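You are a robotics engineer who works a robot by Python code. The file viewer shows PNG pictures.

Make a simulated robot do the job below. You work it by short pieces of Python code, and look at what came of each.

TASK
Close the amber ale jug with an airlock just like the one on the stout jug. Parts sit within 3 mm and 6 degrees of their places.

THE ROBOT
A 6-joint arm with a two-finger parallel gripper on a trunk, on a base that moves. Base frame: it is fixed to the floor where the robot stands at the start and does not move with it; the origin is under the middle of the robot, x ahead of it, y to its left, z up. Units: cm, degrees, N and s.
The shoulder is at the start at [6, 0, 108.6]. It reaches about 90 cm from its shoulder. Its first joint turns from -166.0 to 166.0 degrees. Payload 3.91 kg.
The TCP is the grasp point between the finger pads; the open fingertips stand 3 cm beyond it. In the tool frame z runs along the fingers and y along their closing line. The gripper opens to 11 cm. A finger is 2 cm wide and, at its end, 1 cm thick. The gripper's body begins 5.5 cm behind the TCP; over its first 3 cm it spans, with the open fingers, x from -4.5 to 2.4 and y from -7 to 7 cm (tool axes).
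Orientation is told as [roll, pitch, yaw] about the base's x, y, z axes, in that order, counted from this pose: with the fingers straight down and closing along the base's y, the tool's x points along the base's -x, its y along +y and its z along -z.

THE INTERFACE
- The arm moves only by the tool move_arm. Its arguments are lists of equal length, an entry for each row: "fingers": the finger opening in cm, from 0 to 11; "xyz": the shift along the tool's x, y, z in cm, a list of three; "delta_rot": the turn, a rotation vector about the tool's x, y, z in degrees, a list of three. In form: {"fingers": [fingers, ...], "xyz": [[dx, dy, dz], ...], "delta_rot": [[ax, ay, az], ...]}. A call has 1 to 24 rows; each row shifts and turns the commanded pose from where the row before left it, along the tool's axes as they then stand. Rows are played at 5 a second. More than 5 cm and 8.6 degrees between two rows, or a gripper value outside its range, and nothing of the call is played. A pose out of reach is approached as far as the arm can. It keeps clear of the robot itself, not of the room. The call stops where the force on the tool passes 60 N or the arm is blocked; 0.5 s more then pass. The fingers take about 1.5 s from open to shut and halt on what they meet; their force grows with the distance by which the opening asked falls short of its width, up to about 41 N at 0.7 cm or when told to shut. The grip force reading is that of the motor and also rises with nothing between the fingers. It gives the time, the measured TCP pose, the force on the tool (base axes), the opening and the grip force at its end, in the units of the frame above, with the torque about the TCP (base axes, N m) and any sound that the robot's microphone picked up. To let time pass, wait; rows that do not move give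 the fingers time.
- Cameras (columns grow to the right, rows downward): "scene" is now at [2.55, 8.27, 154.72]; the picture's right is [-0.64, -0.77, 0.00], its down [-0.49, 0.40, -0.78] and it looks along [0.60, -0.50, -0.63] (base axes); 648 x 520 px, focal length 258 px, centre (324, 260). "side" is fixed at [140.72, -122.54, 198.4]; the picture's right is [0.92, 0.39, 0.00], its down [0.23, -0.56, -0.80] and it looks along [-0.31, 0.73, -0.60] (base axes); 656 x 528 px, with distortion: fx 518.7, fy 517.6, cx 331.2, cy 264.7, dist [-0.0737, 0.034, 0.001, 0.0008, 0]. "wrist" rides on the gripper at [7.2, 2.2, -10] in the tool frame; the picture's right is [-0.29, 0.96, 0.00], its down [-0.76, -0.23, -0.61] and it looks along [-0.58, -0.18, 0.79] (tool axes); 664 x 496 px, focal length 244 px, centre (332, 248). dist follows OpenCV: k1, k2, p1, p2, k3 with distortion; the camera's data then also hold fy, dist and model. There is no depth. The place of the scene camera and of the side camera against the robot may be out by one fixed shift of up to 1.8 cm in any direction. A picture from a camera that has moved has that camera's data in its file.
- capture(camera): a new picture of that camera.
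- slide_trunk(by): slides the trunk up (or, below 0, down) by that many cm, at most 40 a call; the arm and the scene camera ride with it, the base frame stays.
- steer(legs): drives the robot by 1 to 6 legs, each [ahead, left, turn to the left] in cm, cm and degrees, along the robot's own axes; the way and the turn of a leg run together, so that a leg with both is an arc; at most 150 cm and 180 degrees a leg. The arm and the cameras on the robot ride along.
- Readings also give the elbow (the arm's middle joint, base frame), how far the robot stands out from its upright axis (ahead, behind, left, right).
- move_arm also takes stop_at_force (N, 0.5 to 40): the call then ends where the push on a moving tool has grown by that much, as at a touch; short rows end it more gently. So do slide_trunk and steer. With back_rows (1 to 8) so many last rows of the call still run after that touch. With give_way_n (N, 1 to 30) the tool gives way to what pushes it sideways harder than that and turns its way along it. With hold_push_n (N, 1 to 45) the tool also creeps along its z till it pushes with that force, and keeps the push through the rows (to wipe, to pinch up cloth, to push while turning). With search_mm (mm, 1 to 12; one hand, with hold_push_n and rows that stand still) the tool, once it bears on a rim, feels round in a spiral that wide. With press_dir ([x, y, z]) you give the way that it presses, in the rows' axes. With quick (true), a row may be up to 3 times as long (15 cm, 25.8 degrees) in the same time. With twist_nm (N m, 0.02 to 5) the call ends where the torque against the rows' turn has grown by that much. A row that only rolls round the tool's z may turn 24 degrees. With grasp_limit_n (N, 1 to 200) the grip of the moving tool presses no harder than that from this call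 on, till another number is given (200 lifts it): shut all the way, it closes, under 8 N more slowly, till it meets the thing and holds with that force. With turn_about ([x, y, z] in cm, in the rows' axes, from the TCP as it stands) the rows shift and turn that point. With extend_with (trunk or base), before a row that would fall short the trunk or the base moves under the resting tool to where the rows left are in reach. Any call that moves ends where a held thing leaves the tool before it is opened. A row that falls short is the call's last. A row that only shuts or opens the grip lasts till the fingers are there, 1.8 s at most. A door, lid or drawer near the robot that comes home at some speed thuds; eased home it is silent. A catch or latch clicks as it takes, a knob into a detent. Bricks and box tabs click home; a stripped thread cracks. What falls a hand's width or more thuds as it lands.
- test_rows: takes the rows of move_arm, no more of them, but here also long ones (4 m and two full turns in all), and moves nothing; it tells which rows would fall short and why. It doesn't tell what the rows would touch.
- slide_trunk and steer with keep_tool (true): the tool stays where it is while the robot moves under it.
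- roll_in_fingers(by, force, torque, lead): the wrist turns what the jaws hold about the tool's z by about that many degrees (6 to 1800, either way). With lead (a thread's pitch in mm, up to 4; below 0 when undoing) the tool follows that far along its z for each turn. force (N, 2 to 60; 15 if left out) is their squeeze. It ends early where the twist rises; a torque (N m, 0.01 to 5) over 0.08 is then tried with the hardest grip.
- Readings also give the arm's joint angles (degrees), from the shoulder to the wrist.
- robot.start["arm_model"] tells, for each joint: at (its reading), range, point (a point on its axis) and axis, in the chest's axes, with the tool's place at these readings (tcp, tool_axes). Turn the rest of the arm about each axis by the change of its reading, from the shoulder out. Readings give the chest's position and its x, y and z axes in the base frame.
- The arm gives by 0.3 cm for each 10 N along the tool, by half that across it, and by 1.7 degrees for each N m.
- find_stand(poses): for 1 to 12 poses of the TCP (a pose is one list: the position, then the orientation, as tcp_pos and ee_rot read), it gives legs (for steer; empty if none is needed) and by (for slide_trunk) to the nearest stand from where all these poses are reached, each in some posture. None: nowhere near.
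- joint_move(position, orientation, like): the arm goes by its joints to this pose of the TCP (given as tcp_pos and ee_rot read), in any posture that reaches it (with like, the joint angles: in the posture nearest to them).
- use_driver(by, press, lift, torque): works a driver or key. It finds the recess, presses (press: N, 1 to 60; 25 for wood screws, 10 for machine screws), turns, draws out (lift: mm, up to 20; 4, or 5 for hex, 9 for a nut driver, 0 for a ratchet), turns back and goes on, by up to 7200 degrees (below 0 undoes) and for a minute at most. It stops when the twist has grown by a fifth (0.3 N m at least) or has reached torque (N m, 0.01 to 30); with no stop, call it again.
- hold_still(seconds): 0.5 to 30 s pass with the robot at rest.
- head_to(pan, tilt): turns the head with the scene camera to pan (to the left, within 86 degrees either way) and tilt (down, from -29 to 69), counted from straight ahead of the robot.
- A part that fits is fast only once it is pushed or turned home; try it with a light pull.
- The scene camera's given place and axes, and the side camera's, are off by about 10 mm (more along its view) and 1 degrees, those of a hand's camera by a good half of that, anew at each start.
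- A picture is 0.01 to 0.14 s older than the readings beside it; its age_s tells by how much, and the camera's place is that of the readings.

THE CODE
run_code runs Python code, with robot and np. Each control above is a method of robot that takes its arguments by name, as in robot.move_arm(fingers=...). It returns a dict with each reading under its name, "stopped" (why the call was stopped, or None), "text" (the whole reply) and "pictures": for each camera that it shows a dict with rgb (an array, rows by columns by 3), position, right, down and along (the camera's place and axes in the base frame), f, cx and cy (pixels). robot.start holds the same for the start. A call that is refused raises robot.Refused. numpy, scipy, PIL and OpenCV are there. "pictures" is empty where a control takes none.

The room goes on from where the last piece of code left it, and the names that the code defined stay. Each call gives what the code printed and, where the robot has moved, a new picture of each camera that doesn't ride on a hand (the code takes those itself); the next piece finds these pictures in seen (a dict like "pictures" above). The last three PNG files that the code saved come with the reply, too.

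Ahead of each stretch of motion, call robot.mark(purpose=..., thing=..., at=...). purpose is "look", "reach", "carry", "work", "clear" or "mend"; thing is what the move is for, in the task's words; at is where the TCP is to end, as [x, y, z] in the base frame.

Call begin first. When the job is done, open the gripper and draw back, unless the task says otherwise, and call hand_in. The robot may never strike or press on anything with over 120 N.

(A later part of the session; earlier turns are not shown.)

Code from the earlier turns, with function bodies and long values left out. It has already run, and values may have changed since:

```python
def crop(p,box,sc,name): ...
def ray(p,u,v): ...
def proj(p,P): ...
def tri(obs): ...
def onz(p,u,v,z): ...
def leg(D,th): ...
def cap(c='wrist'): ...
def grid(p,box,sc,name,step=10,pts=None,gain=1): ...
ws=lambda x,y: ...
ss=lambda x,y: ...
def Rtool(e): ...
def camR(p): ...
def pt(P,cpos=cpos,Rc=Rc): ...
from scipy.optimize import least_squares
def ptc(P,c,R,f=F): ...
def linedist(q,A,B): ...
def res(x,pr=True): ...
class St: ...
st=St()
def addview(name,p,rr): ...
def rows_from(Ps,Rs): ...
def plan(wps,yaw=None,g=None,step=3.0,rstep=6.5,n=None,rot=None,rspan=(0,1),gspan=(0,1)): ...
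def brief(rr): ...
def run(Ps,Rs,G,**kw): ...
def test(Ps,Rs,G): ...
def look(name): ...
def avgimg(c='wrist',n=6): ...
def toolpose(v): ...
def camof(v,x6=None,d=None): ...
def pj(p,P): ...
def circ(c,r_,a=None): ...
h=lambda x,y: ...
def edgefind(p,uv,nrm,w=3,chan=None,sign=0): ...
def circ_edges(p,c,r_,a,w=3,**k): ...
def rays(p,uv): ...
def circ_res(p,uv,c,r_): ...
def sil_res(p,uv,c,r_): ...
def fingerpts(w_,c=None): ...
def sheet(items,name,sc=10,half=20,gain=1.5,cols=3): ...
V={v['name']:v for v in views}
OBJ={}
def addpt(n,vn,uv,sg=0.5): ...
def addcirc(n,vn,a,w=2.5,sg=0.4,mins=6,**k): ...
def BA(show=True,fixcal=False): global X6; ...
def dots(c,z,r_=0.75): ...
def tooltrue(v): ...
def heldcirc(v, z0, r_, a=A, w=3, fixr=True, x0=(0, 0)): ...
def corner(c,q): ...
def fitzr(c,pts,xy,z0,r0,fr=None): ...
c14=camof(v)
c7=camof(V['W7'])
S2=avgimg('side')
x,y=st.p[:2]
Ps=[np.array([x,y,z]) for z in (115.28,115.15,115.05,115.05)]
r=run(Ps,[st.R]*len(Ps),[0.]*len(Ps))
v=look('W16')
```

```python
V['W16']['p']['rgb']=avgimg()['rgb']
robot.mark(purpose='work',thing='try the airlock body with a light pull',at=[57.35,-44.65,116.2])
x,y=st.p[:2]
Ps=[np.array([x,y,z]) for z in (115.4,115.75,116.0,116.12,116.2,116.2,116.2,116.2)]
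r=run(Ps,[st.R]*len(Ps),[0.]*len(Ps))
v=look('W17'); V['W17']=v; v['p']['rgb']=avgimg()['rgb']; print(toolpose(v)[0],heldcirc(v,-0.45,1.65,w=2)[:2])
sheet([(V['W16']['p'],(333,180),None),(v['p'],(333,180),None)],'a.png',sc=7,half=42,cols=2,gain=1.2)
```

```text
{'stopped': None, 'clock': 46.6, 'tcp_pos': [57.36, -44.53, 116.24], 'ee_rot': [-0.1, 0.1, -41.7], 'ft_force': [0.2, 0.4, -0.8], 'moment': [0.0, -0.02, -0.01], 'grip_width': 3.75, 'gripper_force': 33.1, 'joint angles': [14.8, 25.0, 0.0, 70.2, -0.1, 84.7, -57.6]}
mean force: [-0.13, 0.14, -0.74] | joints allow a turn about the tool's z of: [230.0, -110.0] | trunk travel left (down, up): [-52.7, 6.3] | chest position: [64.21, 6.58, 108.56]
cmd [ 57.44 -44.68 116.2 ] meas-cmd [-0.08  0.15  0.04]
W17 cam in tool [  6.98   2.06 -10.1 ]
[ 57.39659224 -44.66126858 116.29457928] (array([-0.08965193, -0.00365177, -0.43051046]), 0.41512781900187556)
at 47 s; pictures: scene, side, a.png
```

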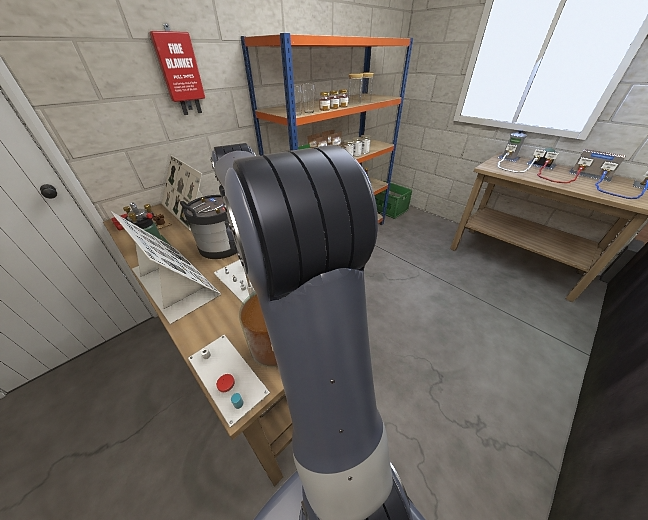

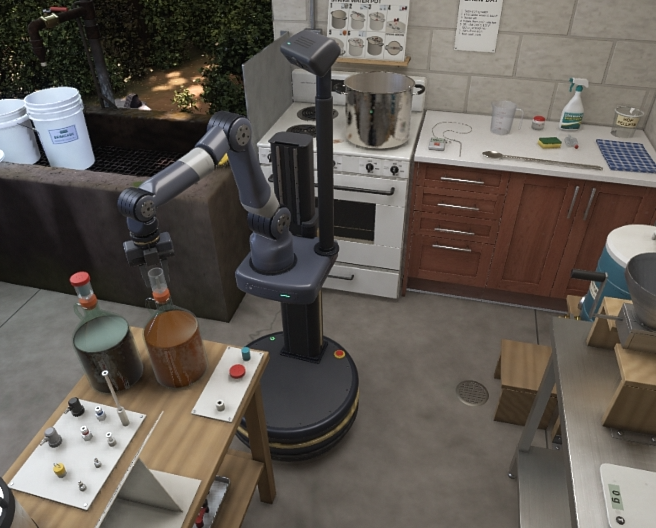

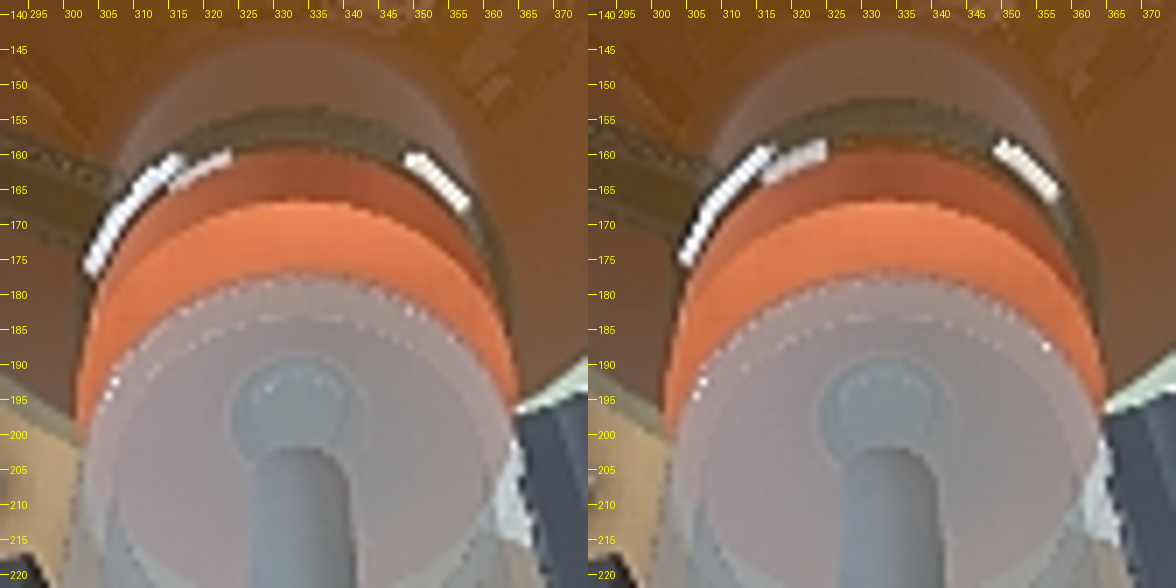

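```python
robot.mark(purpose='mend',thing='reseat the bung with the airlock body in the amber ale jug',at=[57.35,-44.65,116.0])
x,y=st.p[0]-0.04,st.p[1]
zs=(116.5,116.9,117.3,117.5,117.5,117.2,116.85,116.55,116.3,116.15,116.03,115.93,115.84,115.75,115.66,115.57,115.48,115.4,115.4)
Ps=[np.array([x,y,z]) for z in zs]
r=run(Ps,[st.R]*len(Ps),[0.]*len(Ps))
v=look('W18'); V['W18']=v; v['p']['rgb']=avgimg()['rgb']; print(toolpose(v)[0],heldcirc(v,-0.45,1.65,w=2)[:2])
sheet([(V['W16']['p'],(333,180),None),(v['p'],(333,180),None)],'a.png',sc=7,half=42,cols=2,gain=1.2)
```

```text
{'stopped': None, 'clock': 50.5, 'tcp_pos': [57.31, -44.62, 116.04], 'ee_rot': [-0.1, 0.0, -41.7], 'ft_force': [-0.6, 1.5, 9.6], 'moment': [0.07, -0.06, -0.02], 'grip_width': 3.75, 'gripper_force': 32.0, 'joint angles': [14.9, 25.2, 0.0, 70.6, 0.0, 84.1, -57.7]}
joints allow a turn about the tool's z of: [230.0, -110.0] | trunk travel left (down, up): [-52.7, 6.3] | chest position: [64.22, 6.64, 108.69]
cmd [ 57.4  -44.68 115.4 ] meas-cmd [-0.09  0.06  0.64]
W18 cam in tool [ 7.11  2.16 -9.87]
[ 57.32950384 -44.66797631 115.98004217] (array([-0.0880541 , -0.00247566, -0.43447009]), 0.3982915763870769)
at 51 s; pictures: scene, side, a.png
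```

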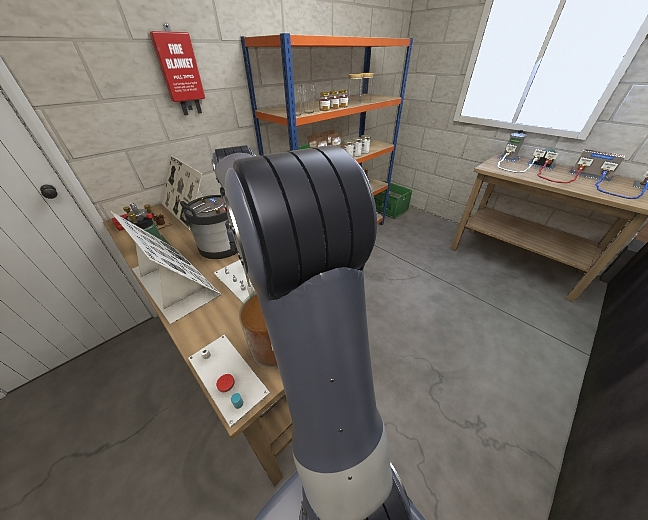

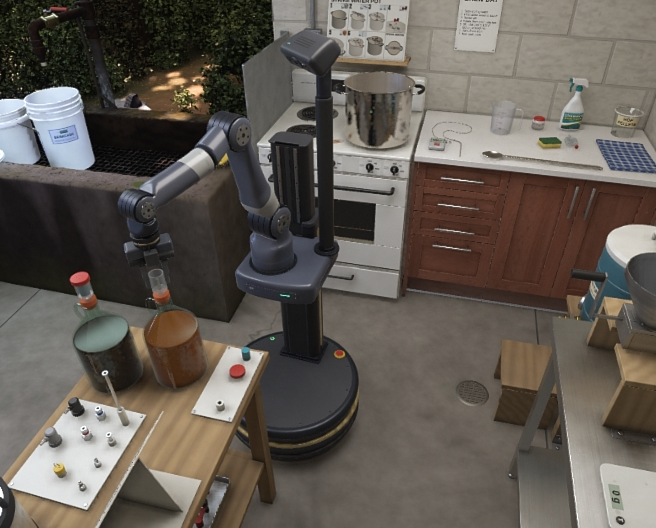

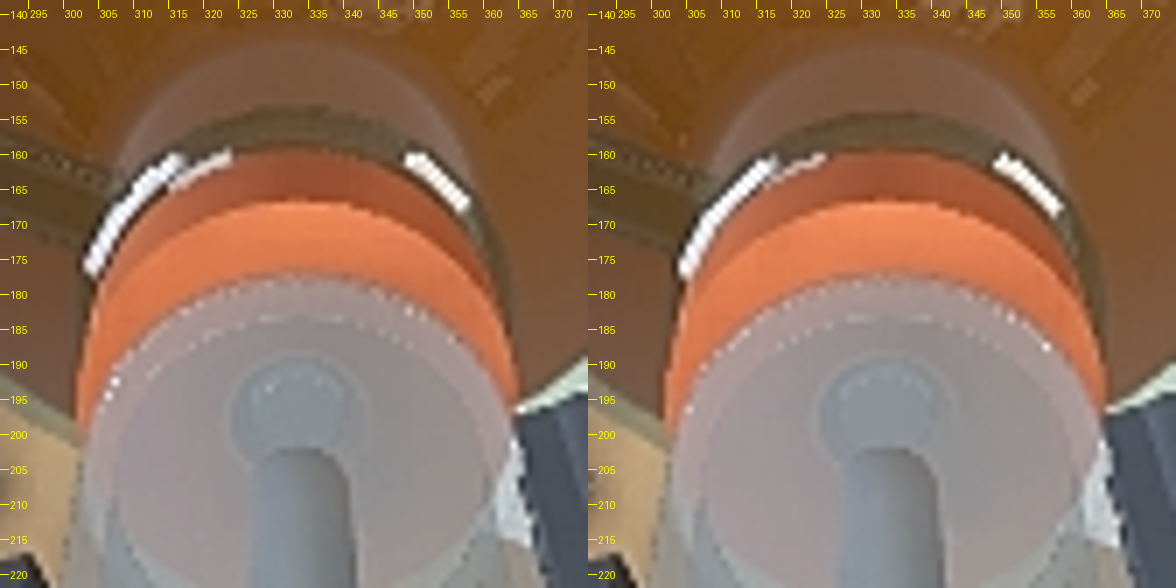

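```python
x,y=st.p[:2]
Ps=[np.array([x,y,z]) for z in (115.3,115.2,115.1,115.0,114.92,114.92)]
r=run(Ps,[st.R]*len(Ps),[0.]*len(Ps))
v=look('W19'); V['W19']=v; v['p']['rgb']=avgimg()['rgb']; print(toolpose(v)[0],heldcirc(v,-0.45,1.65,w=2)[:2])
sheet([(V['W18']['p'],(333,180),None),(v['p'],(333,180),None)],'a.png',sc=7,half=42,cols=2,gain=1.2)
```

```text
{'stopped': None, 'clock': 51.8, 'tcp_pos': [57.31, -44.61, 116.04], 'ee_rot': [-0.2, -0.1, -41.6], 'ft_force': [-1.3, 0.5, 21.7], 'moment': [0.25, -0.16, -0.02], 'grip_width': 3.75, 'gripper_force': 32.2, 'joint angles': [14.9, 25.3, 0.0, 70.6, 0.0, 84.0, -57.7]}
joints allow a turn about the tool's z of: [230.0, -110.0] | trunk travel left (down, up): [-52.7, 6.3] | chest position: [64.12, 6.75, 108.51]
cmd [ 57.4  -44.68 114.92] meas-cmd [-0.09  0.07  1.12]
W19 cam in tool [ 7.11  2.17 -9.88]
[ 57.32938917 -44.65653216 115.98249335] (array([-0.08723061, -0.00137371, -0.43734625]), 0.5255030148655239)
at 52 s; pictures: scene, side, a.png
```

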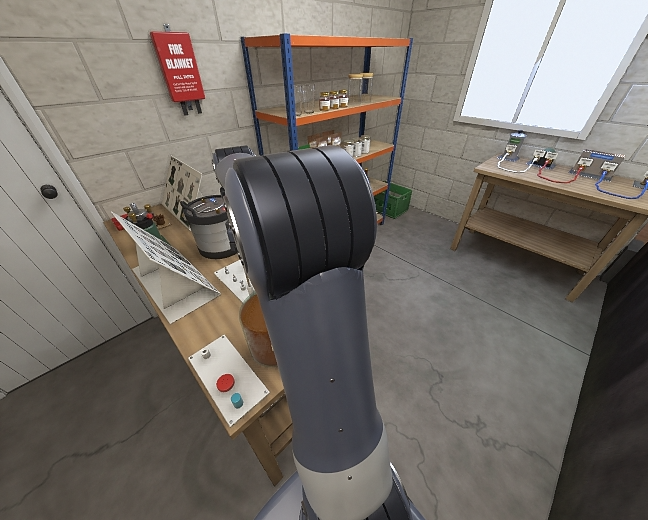

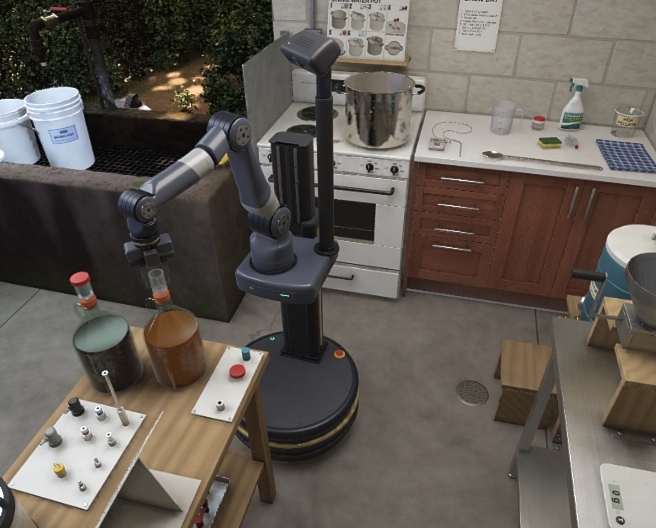

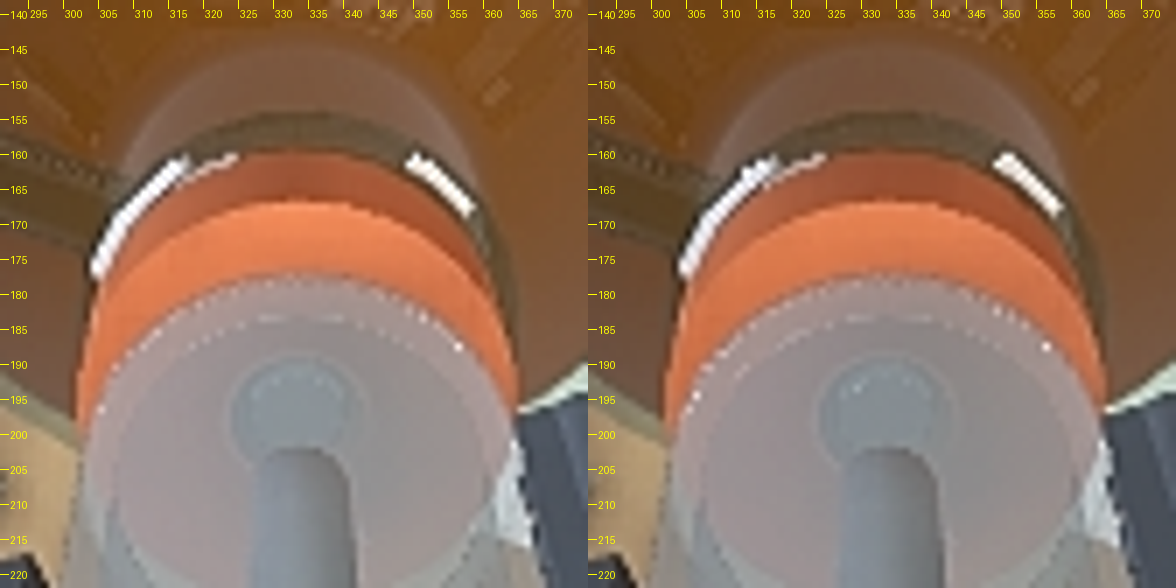

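```python
robot.mark(purpose='mend',thing='take the bung by its flange and push it home',at=[57.35,-44.68,111.75])
x,y=st.p[:2]
Ps=[np.array([x,y,z]) for z in (115.3,115.7,115.9,115.9,115.9)]
r=run(Ps,[st.R]*5,[0,0,0,5.4,5.4])
assert r['grip_width']>4.9
P=plan([[x+0.05,y-0.02,111.68]],n=9)
r=run(*P,stop_at_force=4)
v=look('W20'); V['W20']=v; v['p']['rgb']=avgimg()['rgb']; print(toolpose(v)[0],heldcirc(v,1.9,2.09,a=np.arange(-70,100,6),w=3)[:2])
crop(v['p'],(182,120,482,400),4,'a.png')
S2=avgimg('side'); grid(S2,(110,240,200,320),10,'c.png',gain=1.6)
```

```text
{'stopped': None, 'clock': 53.1, 'tcp_pos': [57.29, -44.53, 116.15], 'ee_rot': [0.0, 0.1, -41.7], 'ft_force': [0.4, 0.0, -0.1], 'moment': [-0.01, 0.02, 0.0], 'grip_width': 5.47, 'gripper_force': 0.0, 'joint angles': [14.9, 25.1, 0.0, 70.4, -0.1, 84.4, -57.6]}
mean force: [0.09, 0.02, 0.01] | joints allow a turn about the tool's z of: [230.0, -110.0] | trunk travel left (down, up): [-52.7, 6.3] | chest position: [64.09, 6.68, 108.62]
cmd [ 57.4  -44.68 115.9 ] meas-cmd [-0.11  0.15  0.25]
{'stopped': None, 'clock': 55.4, 'tcp_pos': [57.29, -44.66, 111.82], 'ee_rot': [-0.1, 0.1, -41.7], 'ft_force': [0.3, -0.2, 0.6], 'moment': [-0.01, 0.01, 0.03], 'grip_width': 5.47, 'gripper_force': 0.1, 'joint angles': [14.8, 26.8, 0.0, 75.7, -0.1, 77.5, -57.6]}
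joints allow a turn about the tool's z of: [230.0, -110.0] | trunk travel left (down, up): [-52.7, 6.3] | chest position: [64.08, 6.68, 108.62]
cmd [ 57.45 -44.7  111.68] meas-cmd [-0.16  0.04  0.14]
W20 cam in tool [  7.08   2.25 -10.  ]
[ 57.3498191  -44.68094846 111.82046664] (array([-0.05175462, -0.04526404,  1.9421184 ]), 0.8127343471604618)
at 55 s; pictures: scene, side, a.png, c.png
```

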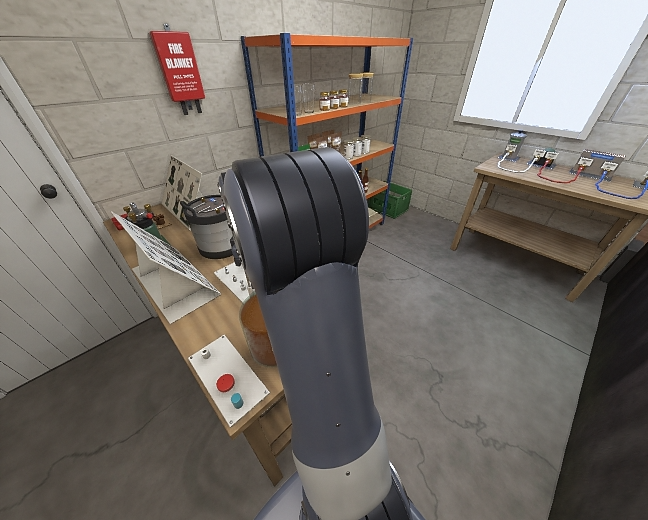

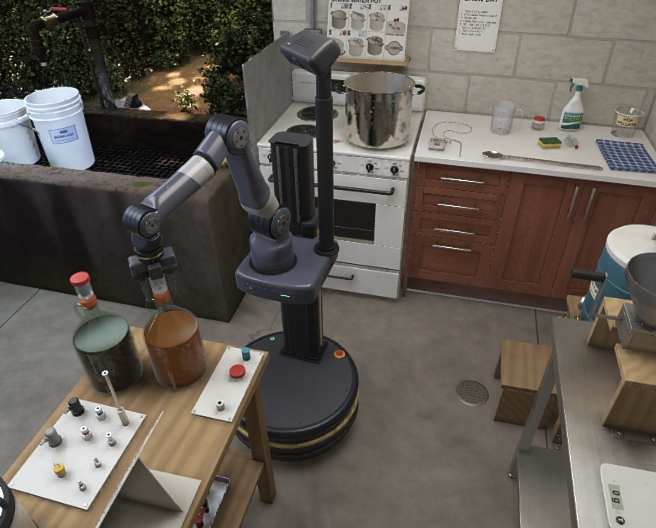

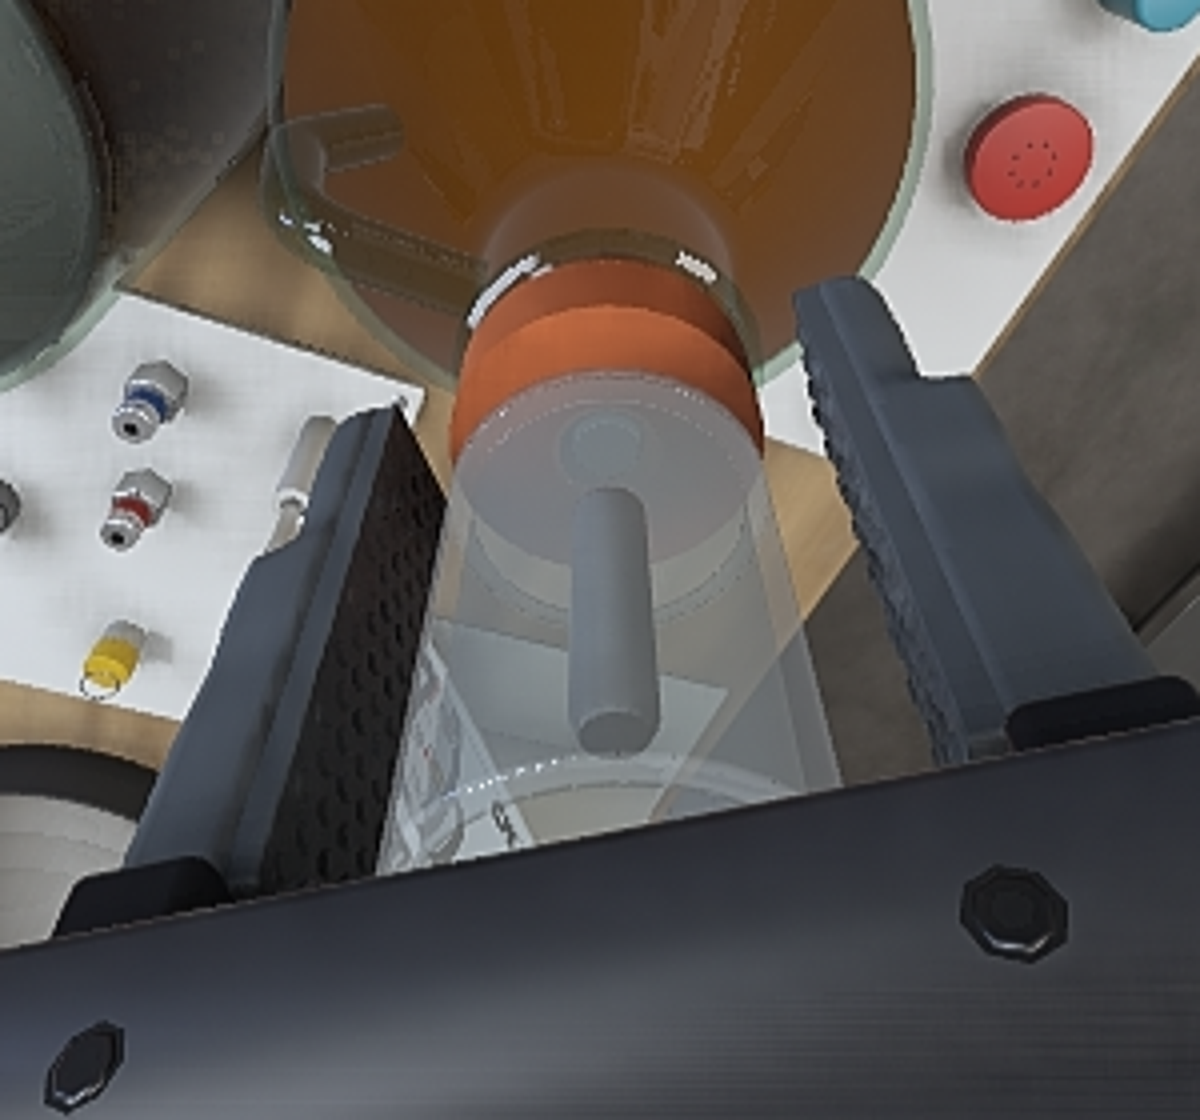

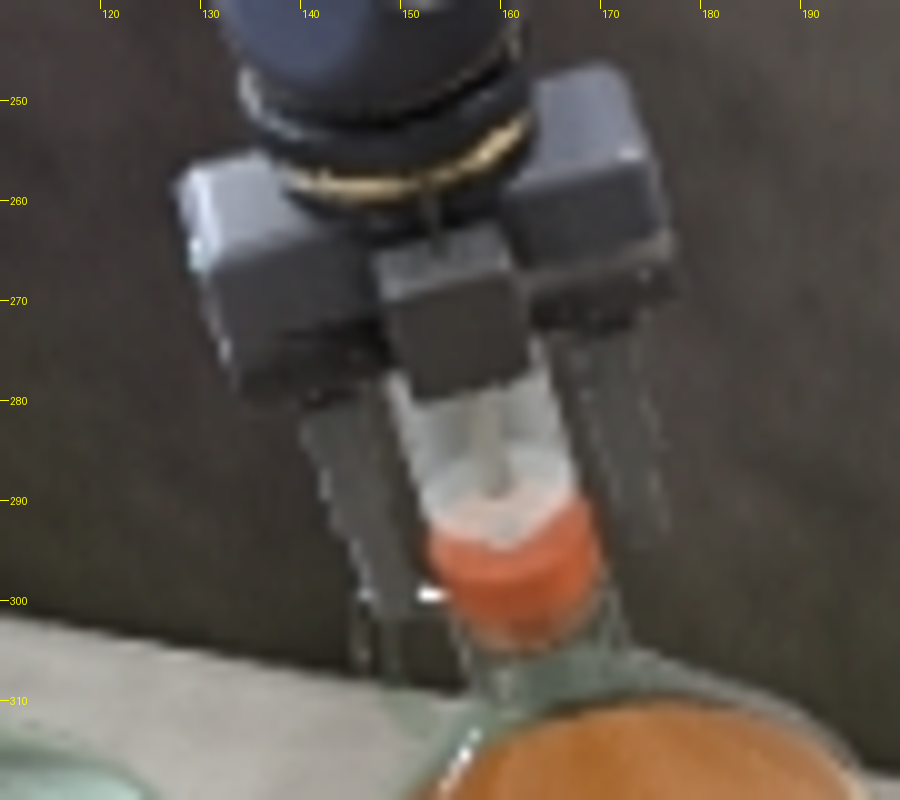

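```python
p1=st.p+st.R@np.array([-0.02,-0.04,0])
r=run([p1,p1],[st.R]*2,[4.9,0.0],grasp_limit_n=28)
x,y=st.p[:2]
Ps=[np.array([x,y,z]) for z in (111.55,111.42,111.3,111.18,111.06,110.96,110.96)]
r=run(Ps,[st.R]*len(Ps),[0.]*len(Ps))
v=look('W21'); V['W21']=v; v['p']['rgb']=avgimg()['rgb']; print(toolpose(v)[0],heldcirc(v,1.9,2.09,a=np.arange(-70,100,6),w=3)[:2])
sheet([(V['W9']['p'],(333,205),None),(v['p'],(333,205),None)],'a.png',sc=7,half=45,cols=2,gain=1.2)
```

```text
{'stopped': None, 'clock': 56.6, 'tcp_pos': [57.27, -44.7, 111.83], 'ee_rot': [0.1, 0.2, -41.7], 'ft_force': [-0.5, 0.6, 0.7], 'moment': [0.04, -0.02, 0.0], 'grip_width': 4.06, 'gripper_force': 24.5, 'joint angles': [14.8, 27.0, 0.0, 75.3, -0.1, 77.9, -57.5]}
joints allow a turn about the tool's z of: [230.0, -110.0] | trunk travel left (down, up): [-52.7, 6.3] | chest position: [64.08, 6.68, 108.62]
cmd [ 57.44 -44.74 111.68] meas-cmd [-0.17  0.04  0.15]
{'stopped': None, 'clock': 58.1, 'tcp_pos': [57.3, -44.62, 111.84], 'ee_rot': [0.0, 0.1, -41.7], 'ft_force': [-0.1, 1.7, 14.3], 'moment': [0.14, 0.01, 0.0], 'grip_width': 4.06, 'gripper_force': 24.5, 'joint angles': [14.8, 26.9, 0.0, 75.5, -0.1, 77.6, -57.6]}
joints allow a turn about the tool's z of: [230.0, -110.0] | trunk travel left (down, up): [-52.7, 6.3] | chest position: [64.24, 6.7, 108.76] | heard: snap
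cmd [ 57.44 -44.74 110.96] meas-cmd [-0.14  0.12  0.88]
W21 cam in tool [  7.08   2.25 -10.  ]
[ 57.35685048 -44.64031117 111.83763788] (array([-0.02566107, -0.01657096,  1.94328716]), 1.1322130193757036)
at 58 s; pictures: scene, side, a.png
```

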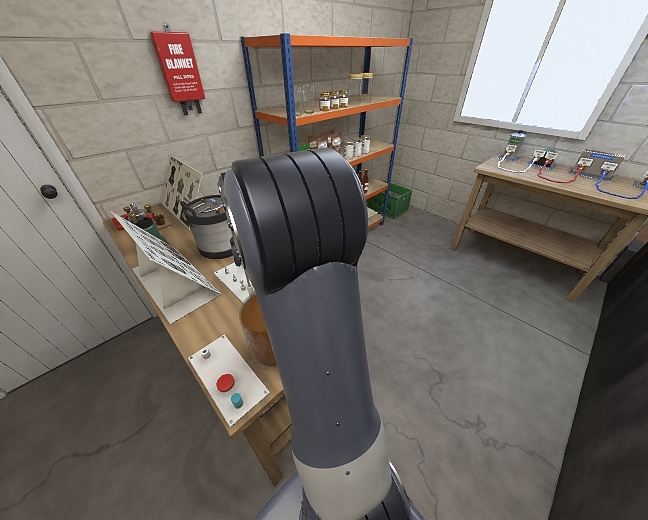

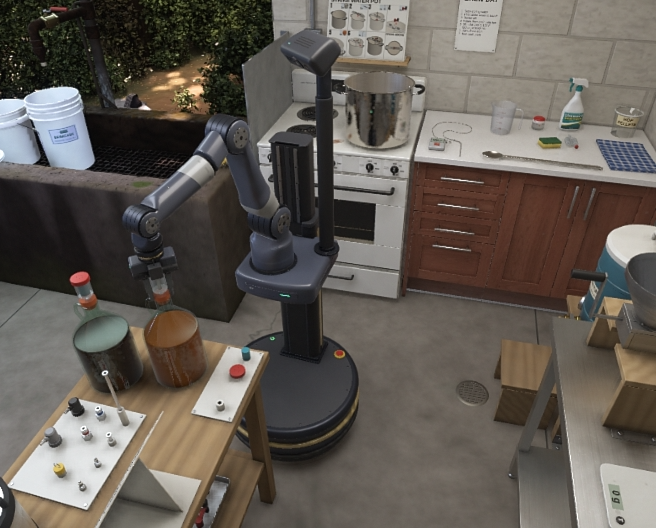

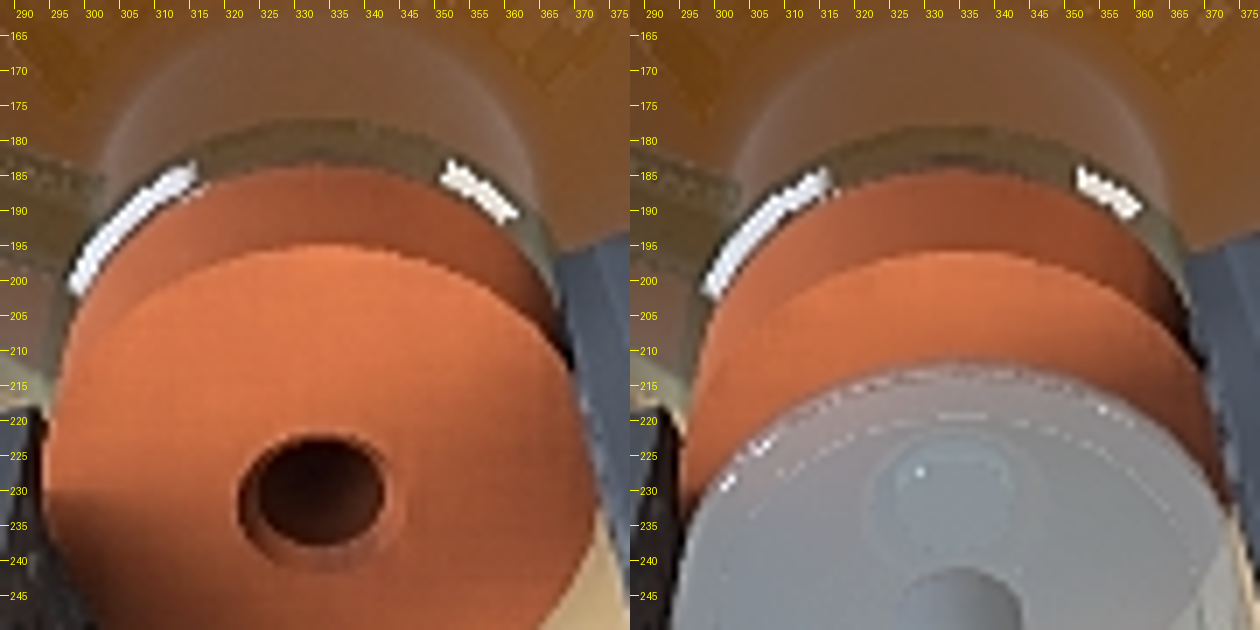

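```python
robot.mark(purpose='work',thing='try the bung with a light pull',at=[57.35,-44.68,111.85])
x,y=st.p[:2]
Ps=[np.array([x,y,z]) for z in (111.25,111.55,111.75,111.85,111.85,111.85,111.85)]
r=run(Ps,[st.R]*len(Ps),[0.]*len(Ps))
Be=OBJ['bell']; print(Be)
c6=camof(V['W6']); c1=camof(V['W1']); c3=camof(V['W3'])
print('bell bottom',fitzr(c6,[(426.8,81),(429,73),(430,87.5)],Be,80.7,1.2,fr=1.2),fitzr(c1,[(283,194.3),(288.7,199),(278,196.5)],Be,80.7,1.2,fr=1.2),fitzr(c3,[(457,5),(461,12.5),(468,16)],Be,80.7,1.2,fr=1.2))
c=camof(V['W21']); q=pj(c,Be[:3])[0]; sheet([(c,q,None),(c,pj(c,OBJ['cap'][:3])[0],None)],'a.png',sc=12,half=24,cols=2,gain=1.1)
C=avgimg('scene'); grid(C,(185,335,275,430),10,'b.png')
```

```text
{'stopped': None, 'clock': 59.6, 'tcp_pos': [57.29, -44.63, 111.84], 'ee_rot': [0.1, 0.2, -41.7], 'ft_force': [-0.4, 4.5, -4.0], 'moment': [-0.03, -0.02, 0.01], 'grip_width': 4.06, 'gripper_force': 24.3, 'joint angles': [14.8, 26.9, 0.0, 75.5, -0.1, 77.8, -57.6]}
mean force: [0.45, 4.13, -3.83] | joints allow a turn about the tool's z of: [230.0, -110.0] | trunk travel left (down, up): [-52.7, 6.3] | chest position: [64.21, 6.68, 108.76]
cmd [ 57.44 -44.74 111.85] meas-cmd [-0.15  0.11 -0.01]
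[ 73.37385014 -33.73035191  84.31338033   1.22855352]
bell bottom (array([80.66,  1.2 ]), np.float64(0.4)) (array([80.51,  1.2 ]), np.float64(0.4)) (array([80.69,  1.2 ]), np.float64(0.6))
at 60 s; pictures: scene, side, a.png, b.png
```

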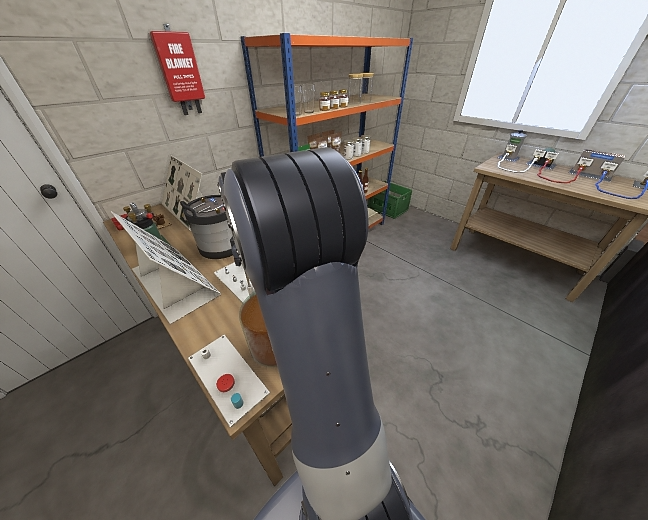

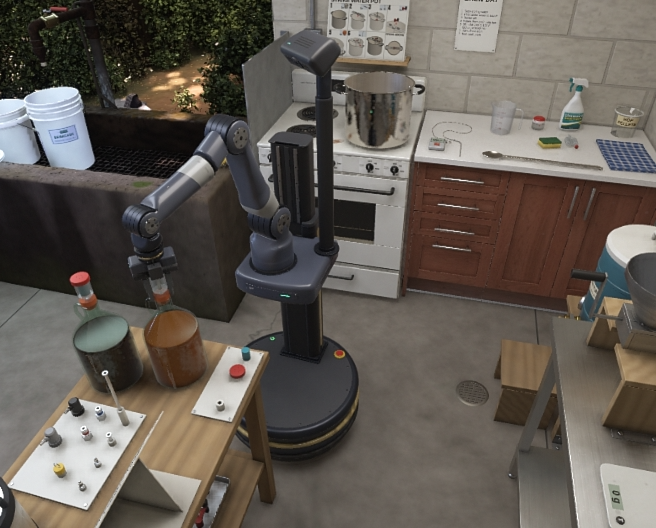

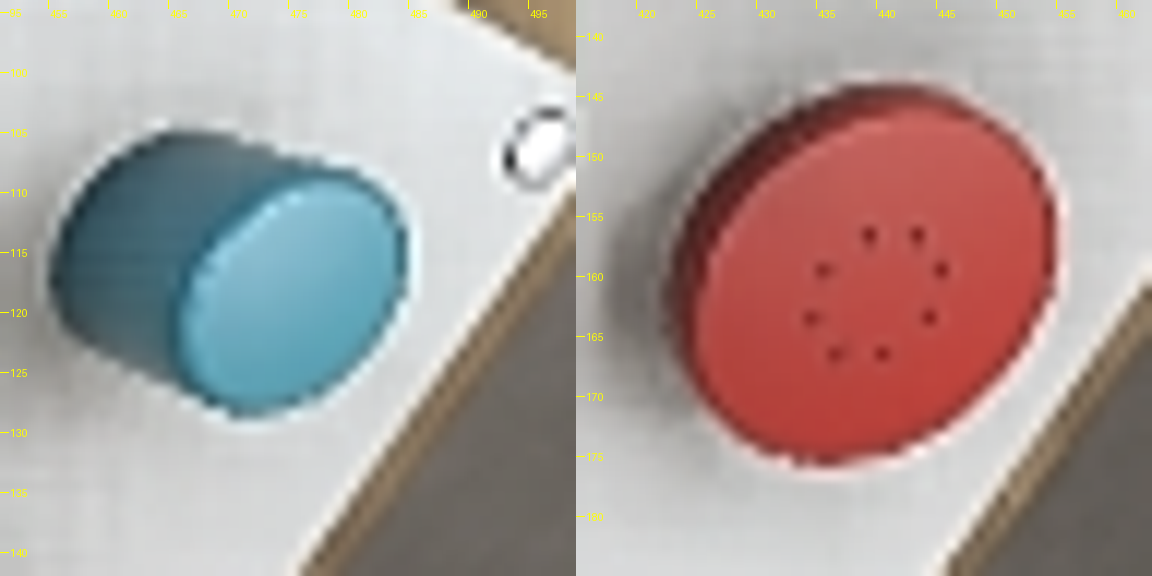

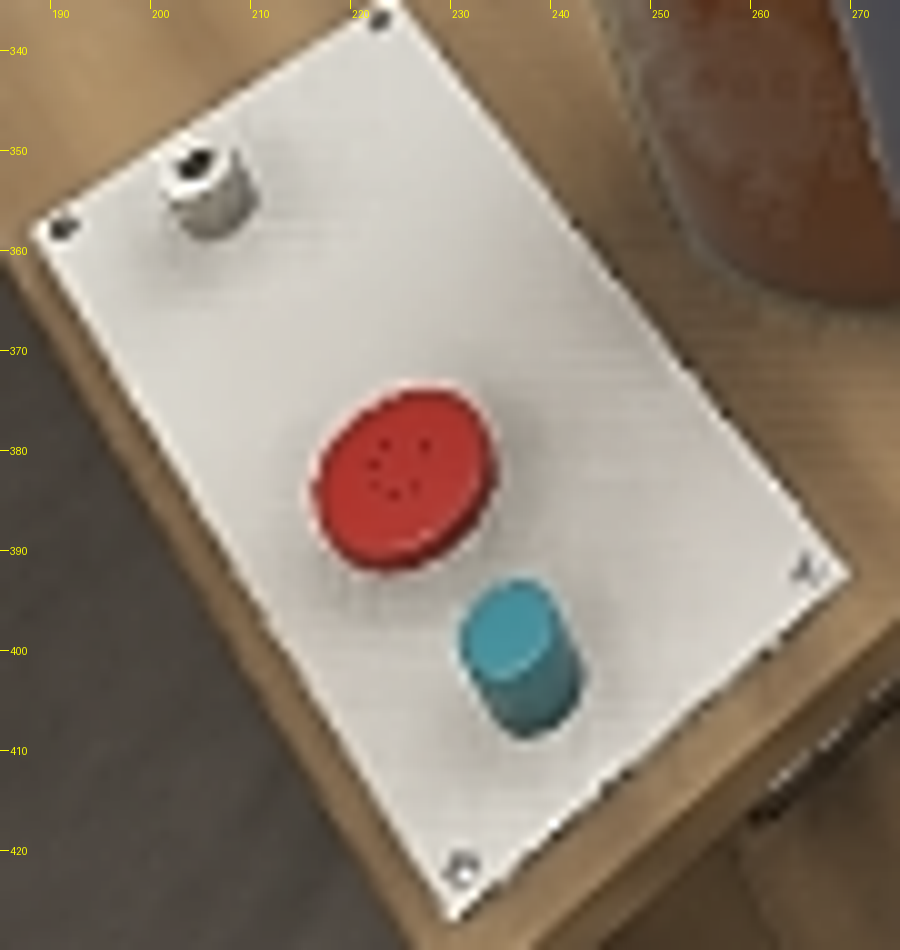

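```python
robot.mark(purpose='clear',thing='bung and airlock body',at=[57.4,-44.7,121])
x,y=st.p[0],st.p[1]+0.05
Ps=[np.array([x,y,z]) for z in (111.75,111.75,111.75)]
r=run(Ps,[st.R]*3,[5.6,5.8,5.8])
assert r['grip_width']>5.0
robot.mark(purpose='reach',thing='teal bell',at=[73.37,-33.73,86.5])
P=plan([[x,y,116],[x+.05,y+.03,120.3],[60.5,-42.5,121.8],[68,-37.3,116],[72.6,-34.2,103],[73.47,-33.78,90.5]],g=4.2,gspan=(.45,.9))
print(P[0].round(1))
test(*P)
r=run(*P)
v=look('W22'); V['W22']=v; v['p']['rgb']=avgimg()['rgb']; c=camof(v); crop(v['p'],(0,0,664,496),2,'a.png')
cb,e,_=heldcirc(v,6.3,1.2,w=3); print(cb,e)
grid(c,(295,150,375,240),10,'b.png',pts=pj(c,circ(Be,1.2)))
```

```text
{'stopped': None, 'clock': 60.5, 'tcp_pos': [57.33, -44.66, 111.94], 'ee_rot': [0.1, 0.2, -42.2], 'ft_force': [0.1, 0.4, 0.1], 'moment': [-0.02, -0.03, -0.01], 'grip_width': 5.81, 'gripper_force': 0.1, 'joint angles': [14.8, 26.9, 0.0, 75.3, -0.1, 78.0, -57.1]}
mean force: [-0.17, -0.47, -0.24] | joints allow a turn about the tool's z of: [230.0, -110.0] | trunk travel left (down, up): [-52.7, 6.3] | chest position: [64.2, 6.64, 108.77]
cmd [ 57.44 -44.69 111.75] meas-cmd [-0.11  0.03  0.19]
[[ 57.4 -44.7 112.6]
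 [ 57.4 -44.7 113.8]
 [ 57.4 -44.7 115.3]
 [ 57.4 -44.7 117.3]
 [ 57.5 -44.7 119.5]
 [ 58.  -44.3 121. ]
 [ 60.3 -42.6 121.8]
 [ 62.3 -41.2 121.3]
 [ 64.5 -39.7 119.9]
 [ 66.5 -38.3 117.9]
 [ 68.1 -37.2 115.9]
 [ 69.4 -36.4 113.6]
 [ 70.5 -35.6 111. ]
 [ 71.5 -34.9 108.2]
 [ 72.2 -34.4 105.4]
 [ 72.6 -34.2 102.8]
 [ 72.9 -34.1 100.4]
 [ 73.1 -33.9  98.1]
 [ 73.3 -33.9  96. ]
 [ 73.4 -33.8  94.2]
 [ 73.4 -33.8  92.6]
 [ 73.5 -33.8  91.4]
 [ 73.5 -33.8  90.5]]
every row is in reach
{'stopped': None, 'clock': 65.5, 'tcp_pos': [73.41, -33.8, 90.61], 'ee_rot': [0.3, 0.3, -41.8], 'ft_force': [-0.9, 0.0, 0.3], 'moment': [-0.02, 0.0, -0.03], 'grip_width': 4.18, 'gripper_force': 0.1, 'joint angles': [-8.5, 35.0, 0.0, 109.2, 0.1, 36.2, -34.3]}
joints allow a turn about the tool's z of: [200.0, -140.0] | trunk travel left (down, up): [-52.7, 6.3] | chest position: [64.25, 6.64, 108.76]
cmd [ 73.47 -33.78  90.5 ] meas-cmd [-0.06 -0.02  0.11]
W22 cam in tool [ 7.23  2.17 -9.96]
[0.0626892  0.00902487 6.40277932] 0.6219751607152137
at 65 s; pictures: scene, side, a.png, b.png
```

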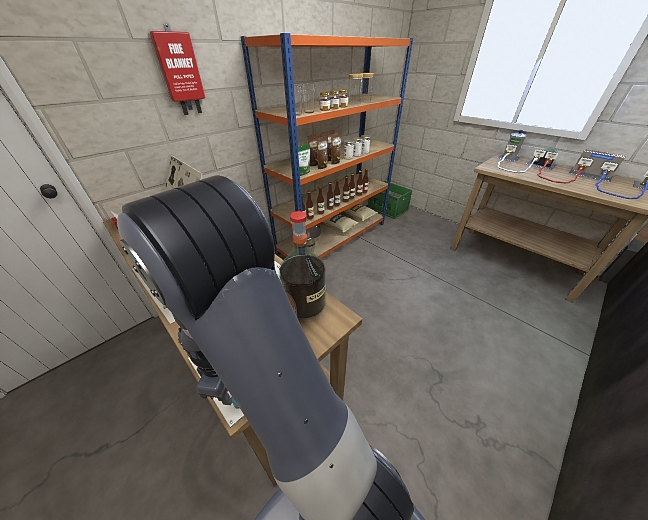

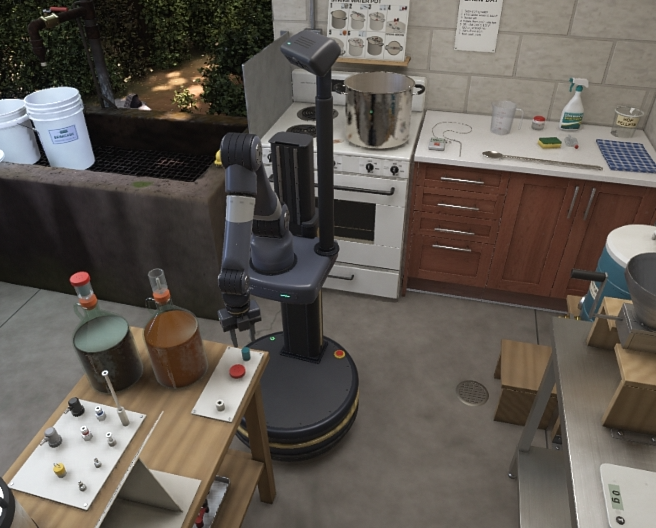

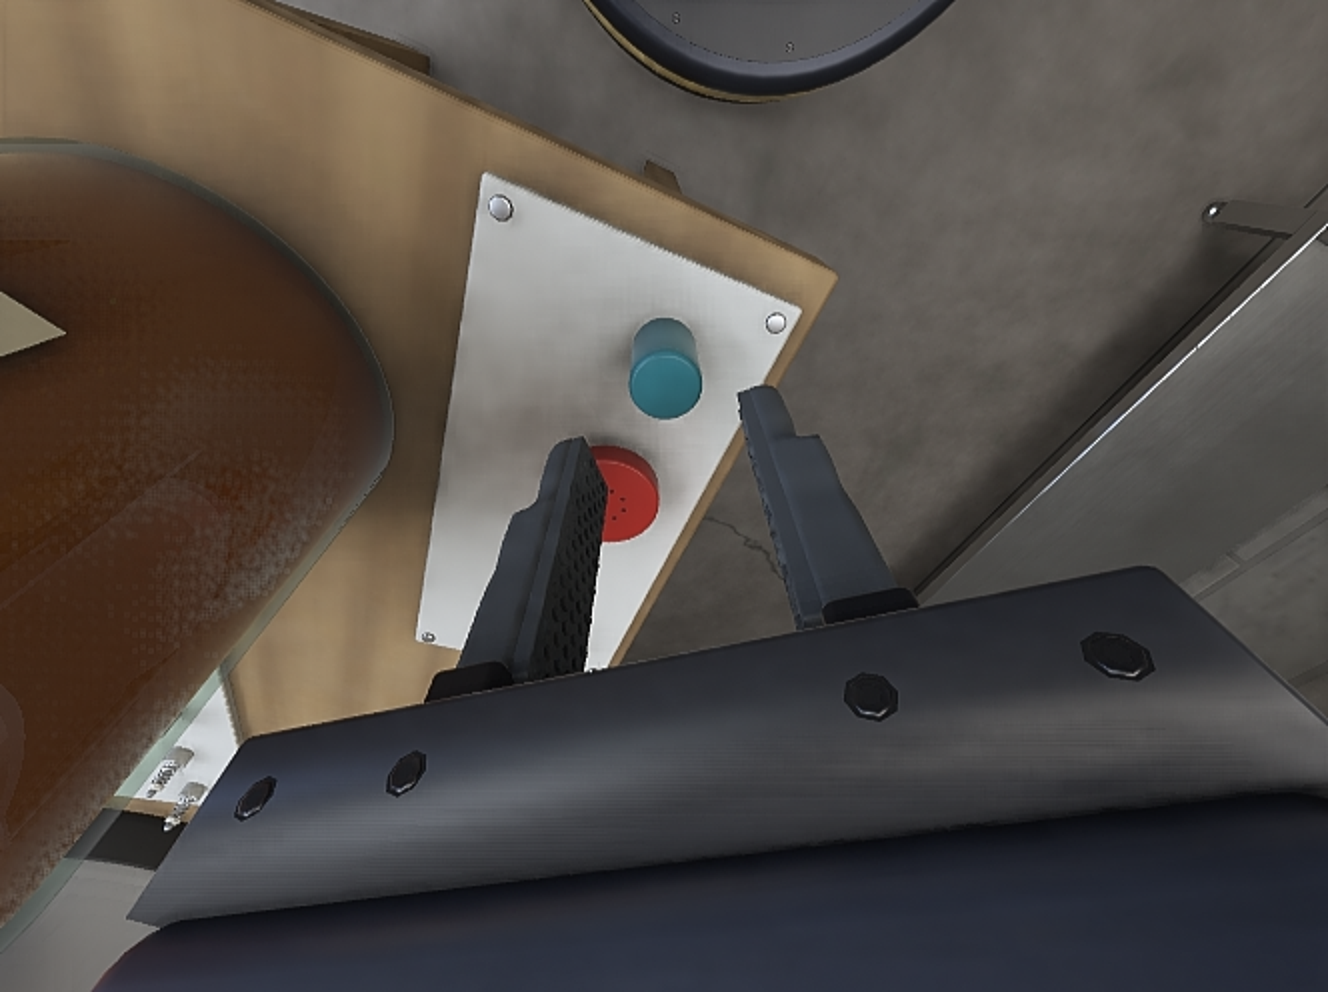

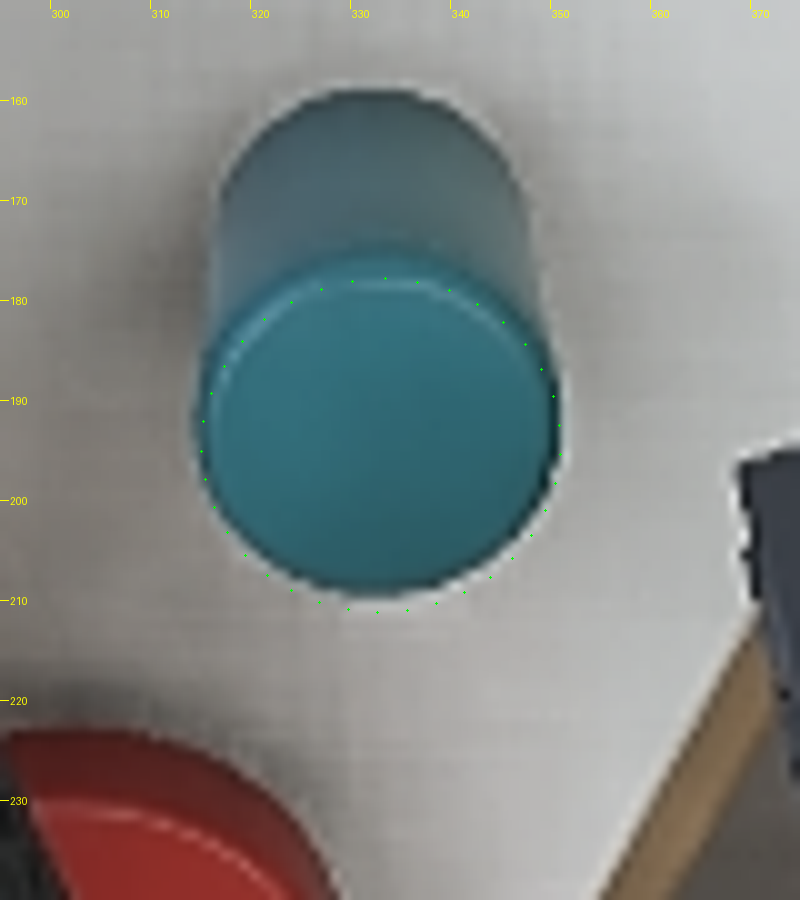

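```python
tgt=st.p+st.R@np.array([0.05,0.0,4.3])
Ps,Rs,G=plan([tgt],n=6,g=3.3)
r=run(list(Ps)+[tgt],Rs+[Rs[-1]],G+[0.0],grasp_limit_n=16)
v=look('W23'); V['W23']=v; v['p']['rgb']=avgimg()['rgb']; c=camof(v)
cb,e,pT=heldcirc(v,2.1,1.2,w=3); print(cb,e)
grid(pT,(285,160,385,270),9,'b.png',gain=1.4,pts=np.vstack([pj(pT,circ(cb,1.2)),pj(pT,circ(cb+[0,0,3.55],1.2))]))
```

```text
{'stopped': None, 'clock': 67.9, 'tcp_pos': [73.27, -33.64, 86.33], 'ee_rot': [0.0, 0.2, -41.9], 'ft_force': [0.4, 0.5, 0.0], 'moment': [0.02, 0.03, 0.02], 'grip_width': 2.39, 'gripper_force': 13.1, 'joint angles': [-8.5, 41.6, 0.0, 109.7, -0.2, 28.8, -33.9]}
joints allow a turn about the tool's z of: [200.0, -140.0] | trunk travel left (down, up): [-52.7, 6.3] | chest position: [64.25, 6.65, 108.76]
cmd [ 73.43 -33.75  86.2 ] meas-cmd [-0.16  0.11  0.13]
W23 cam in tool [  7.04   2.03 -10.04]
[-0.38208689 -0.09840284  2.5194657 ] 0.8151792552605034
at 68 s; pictures: scene, side, b.png
```

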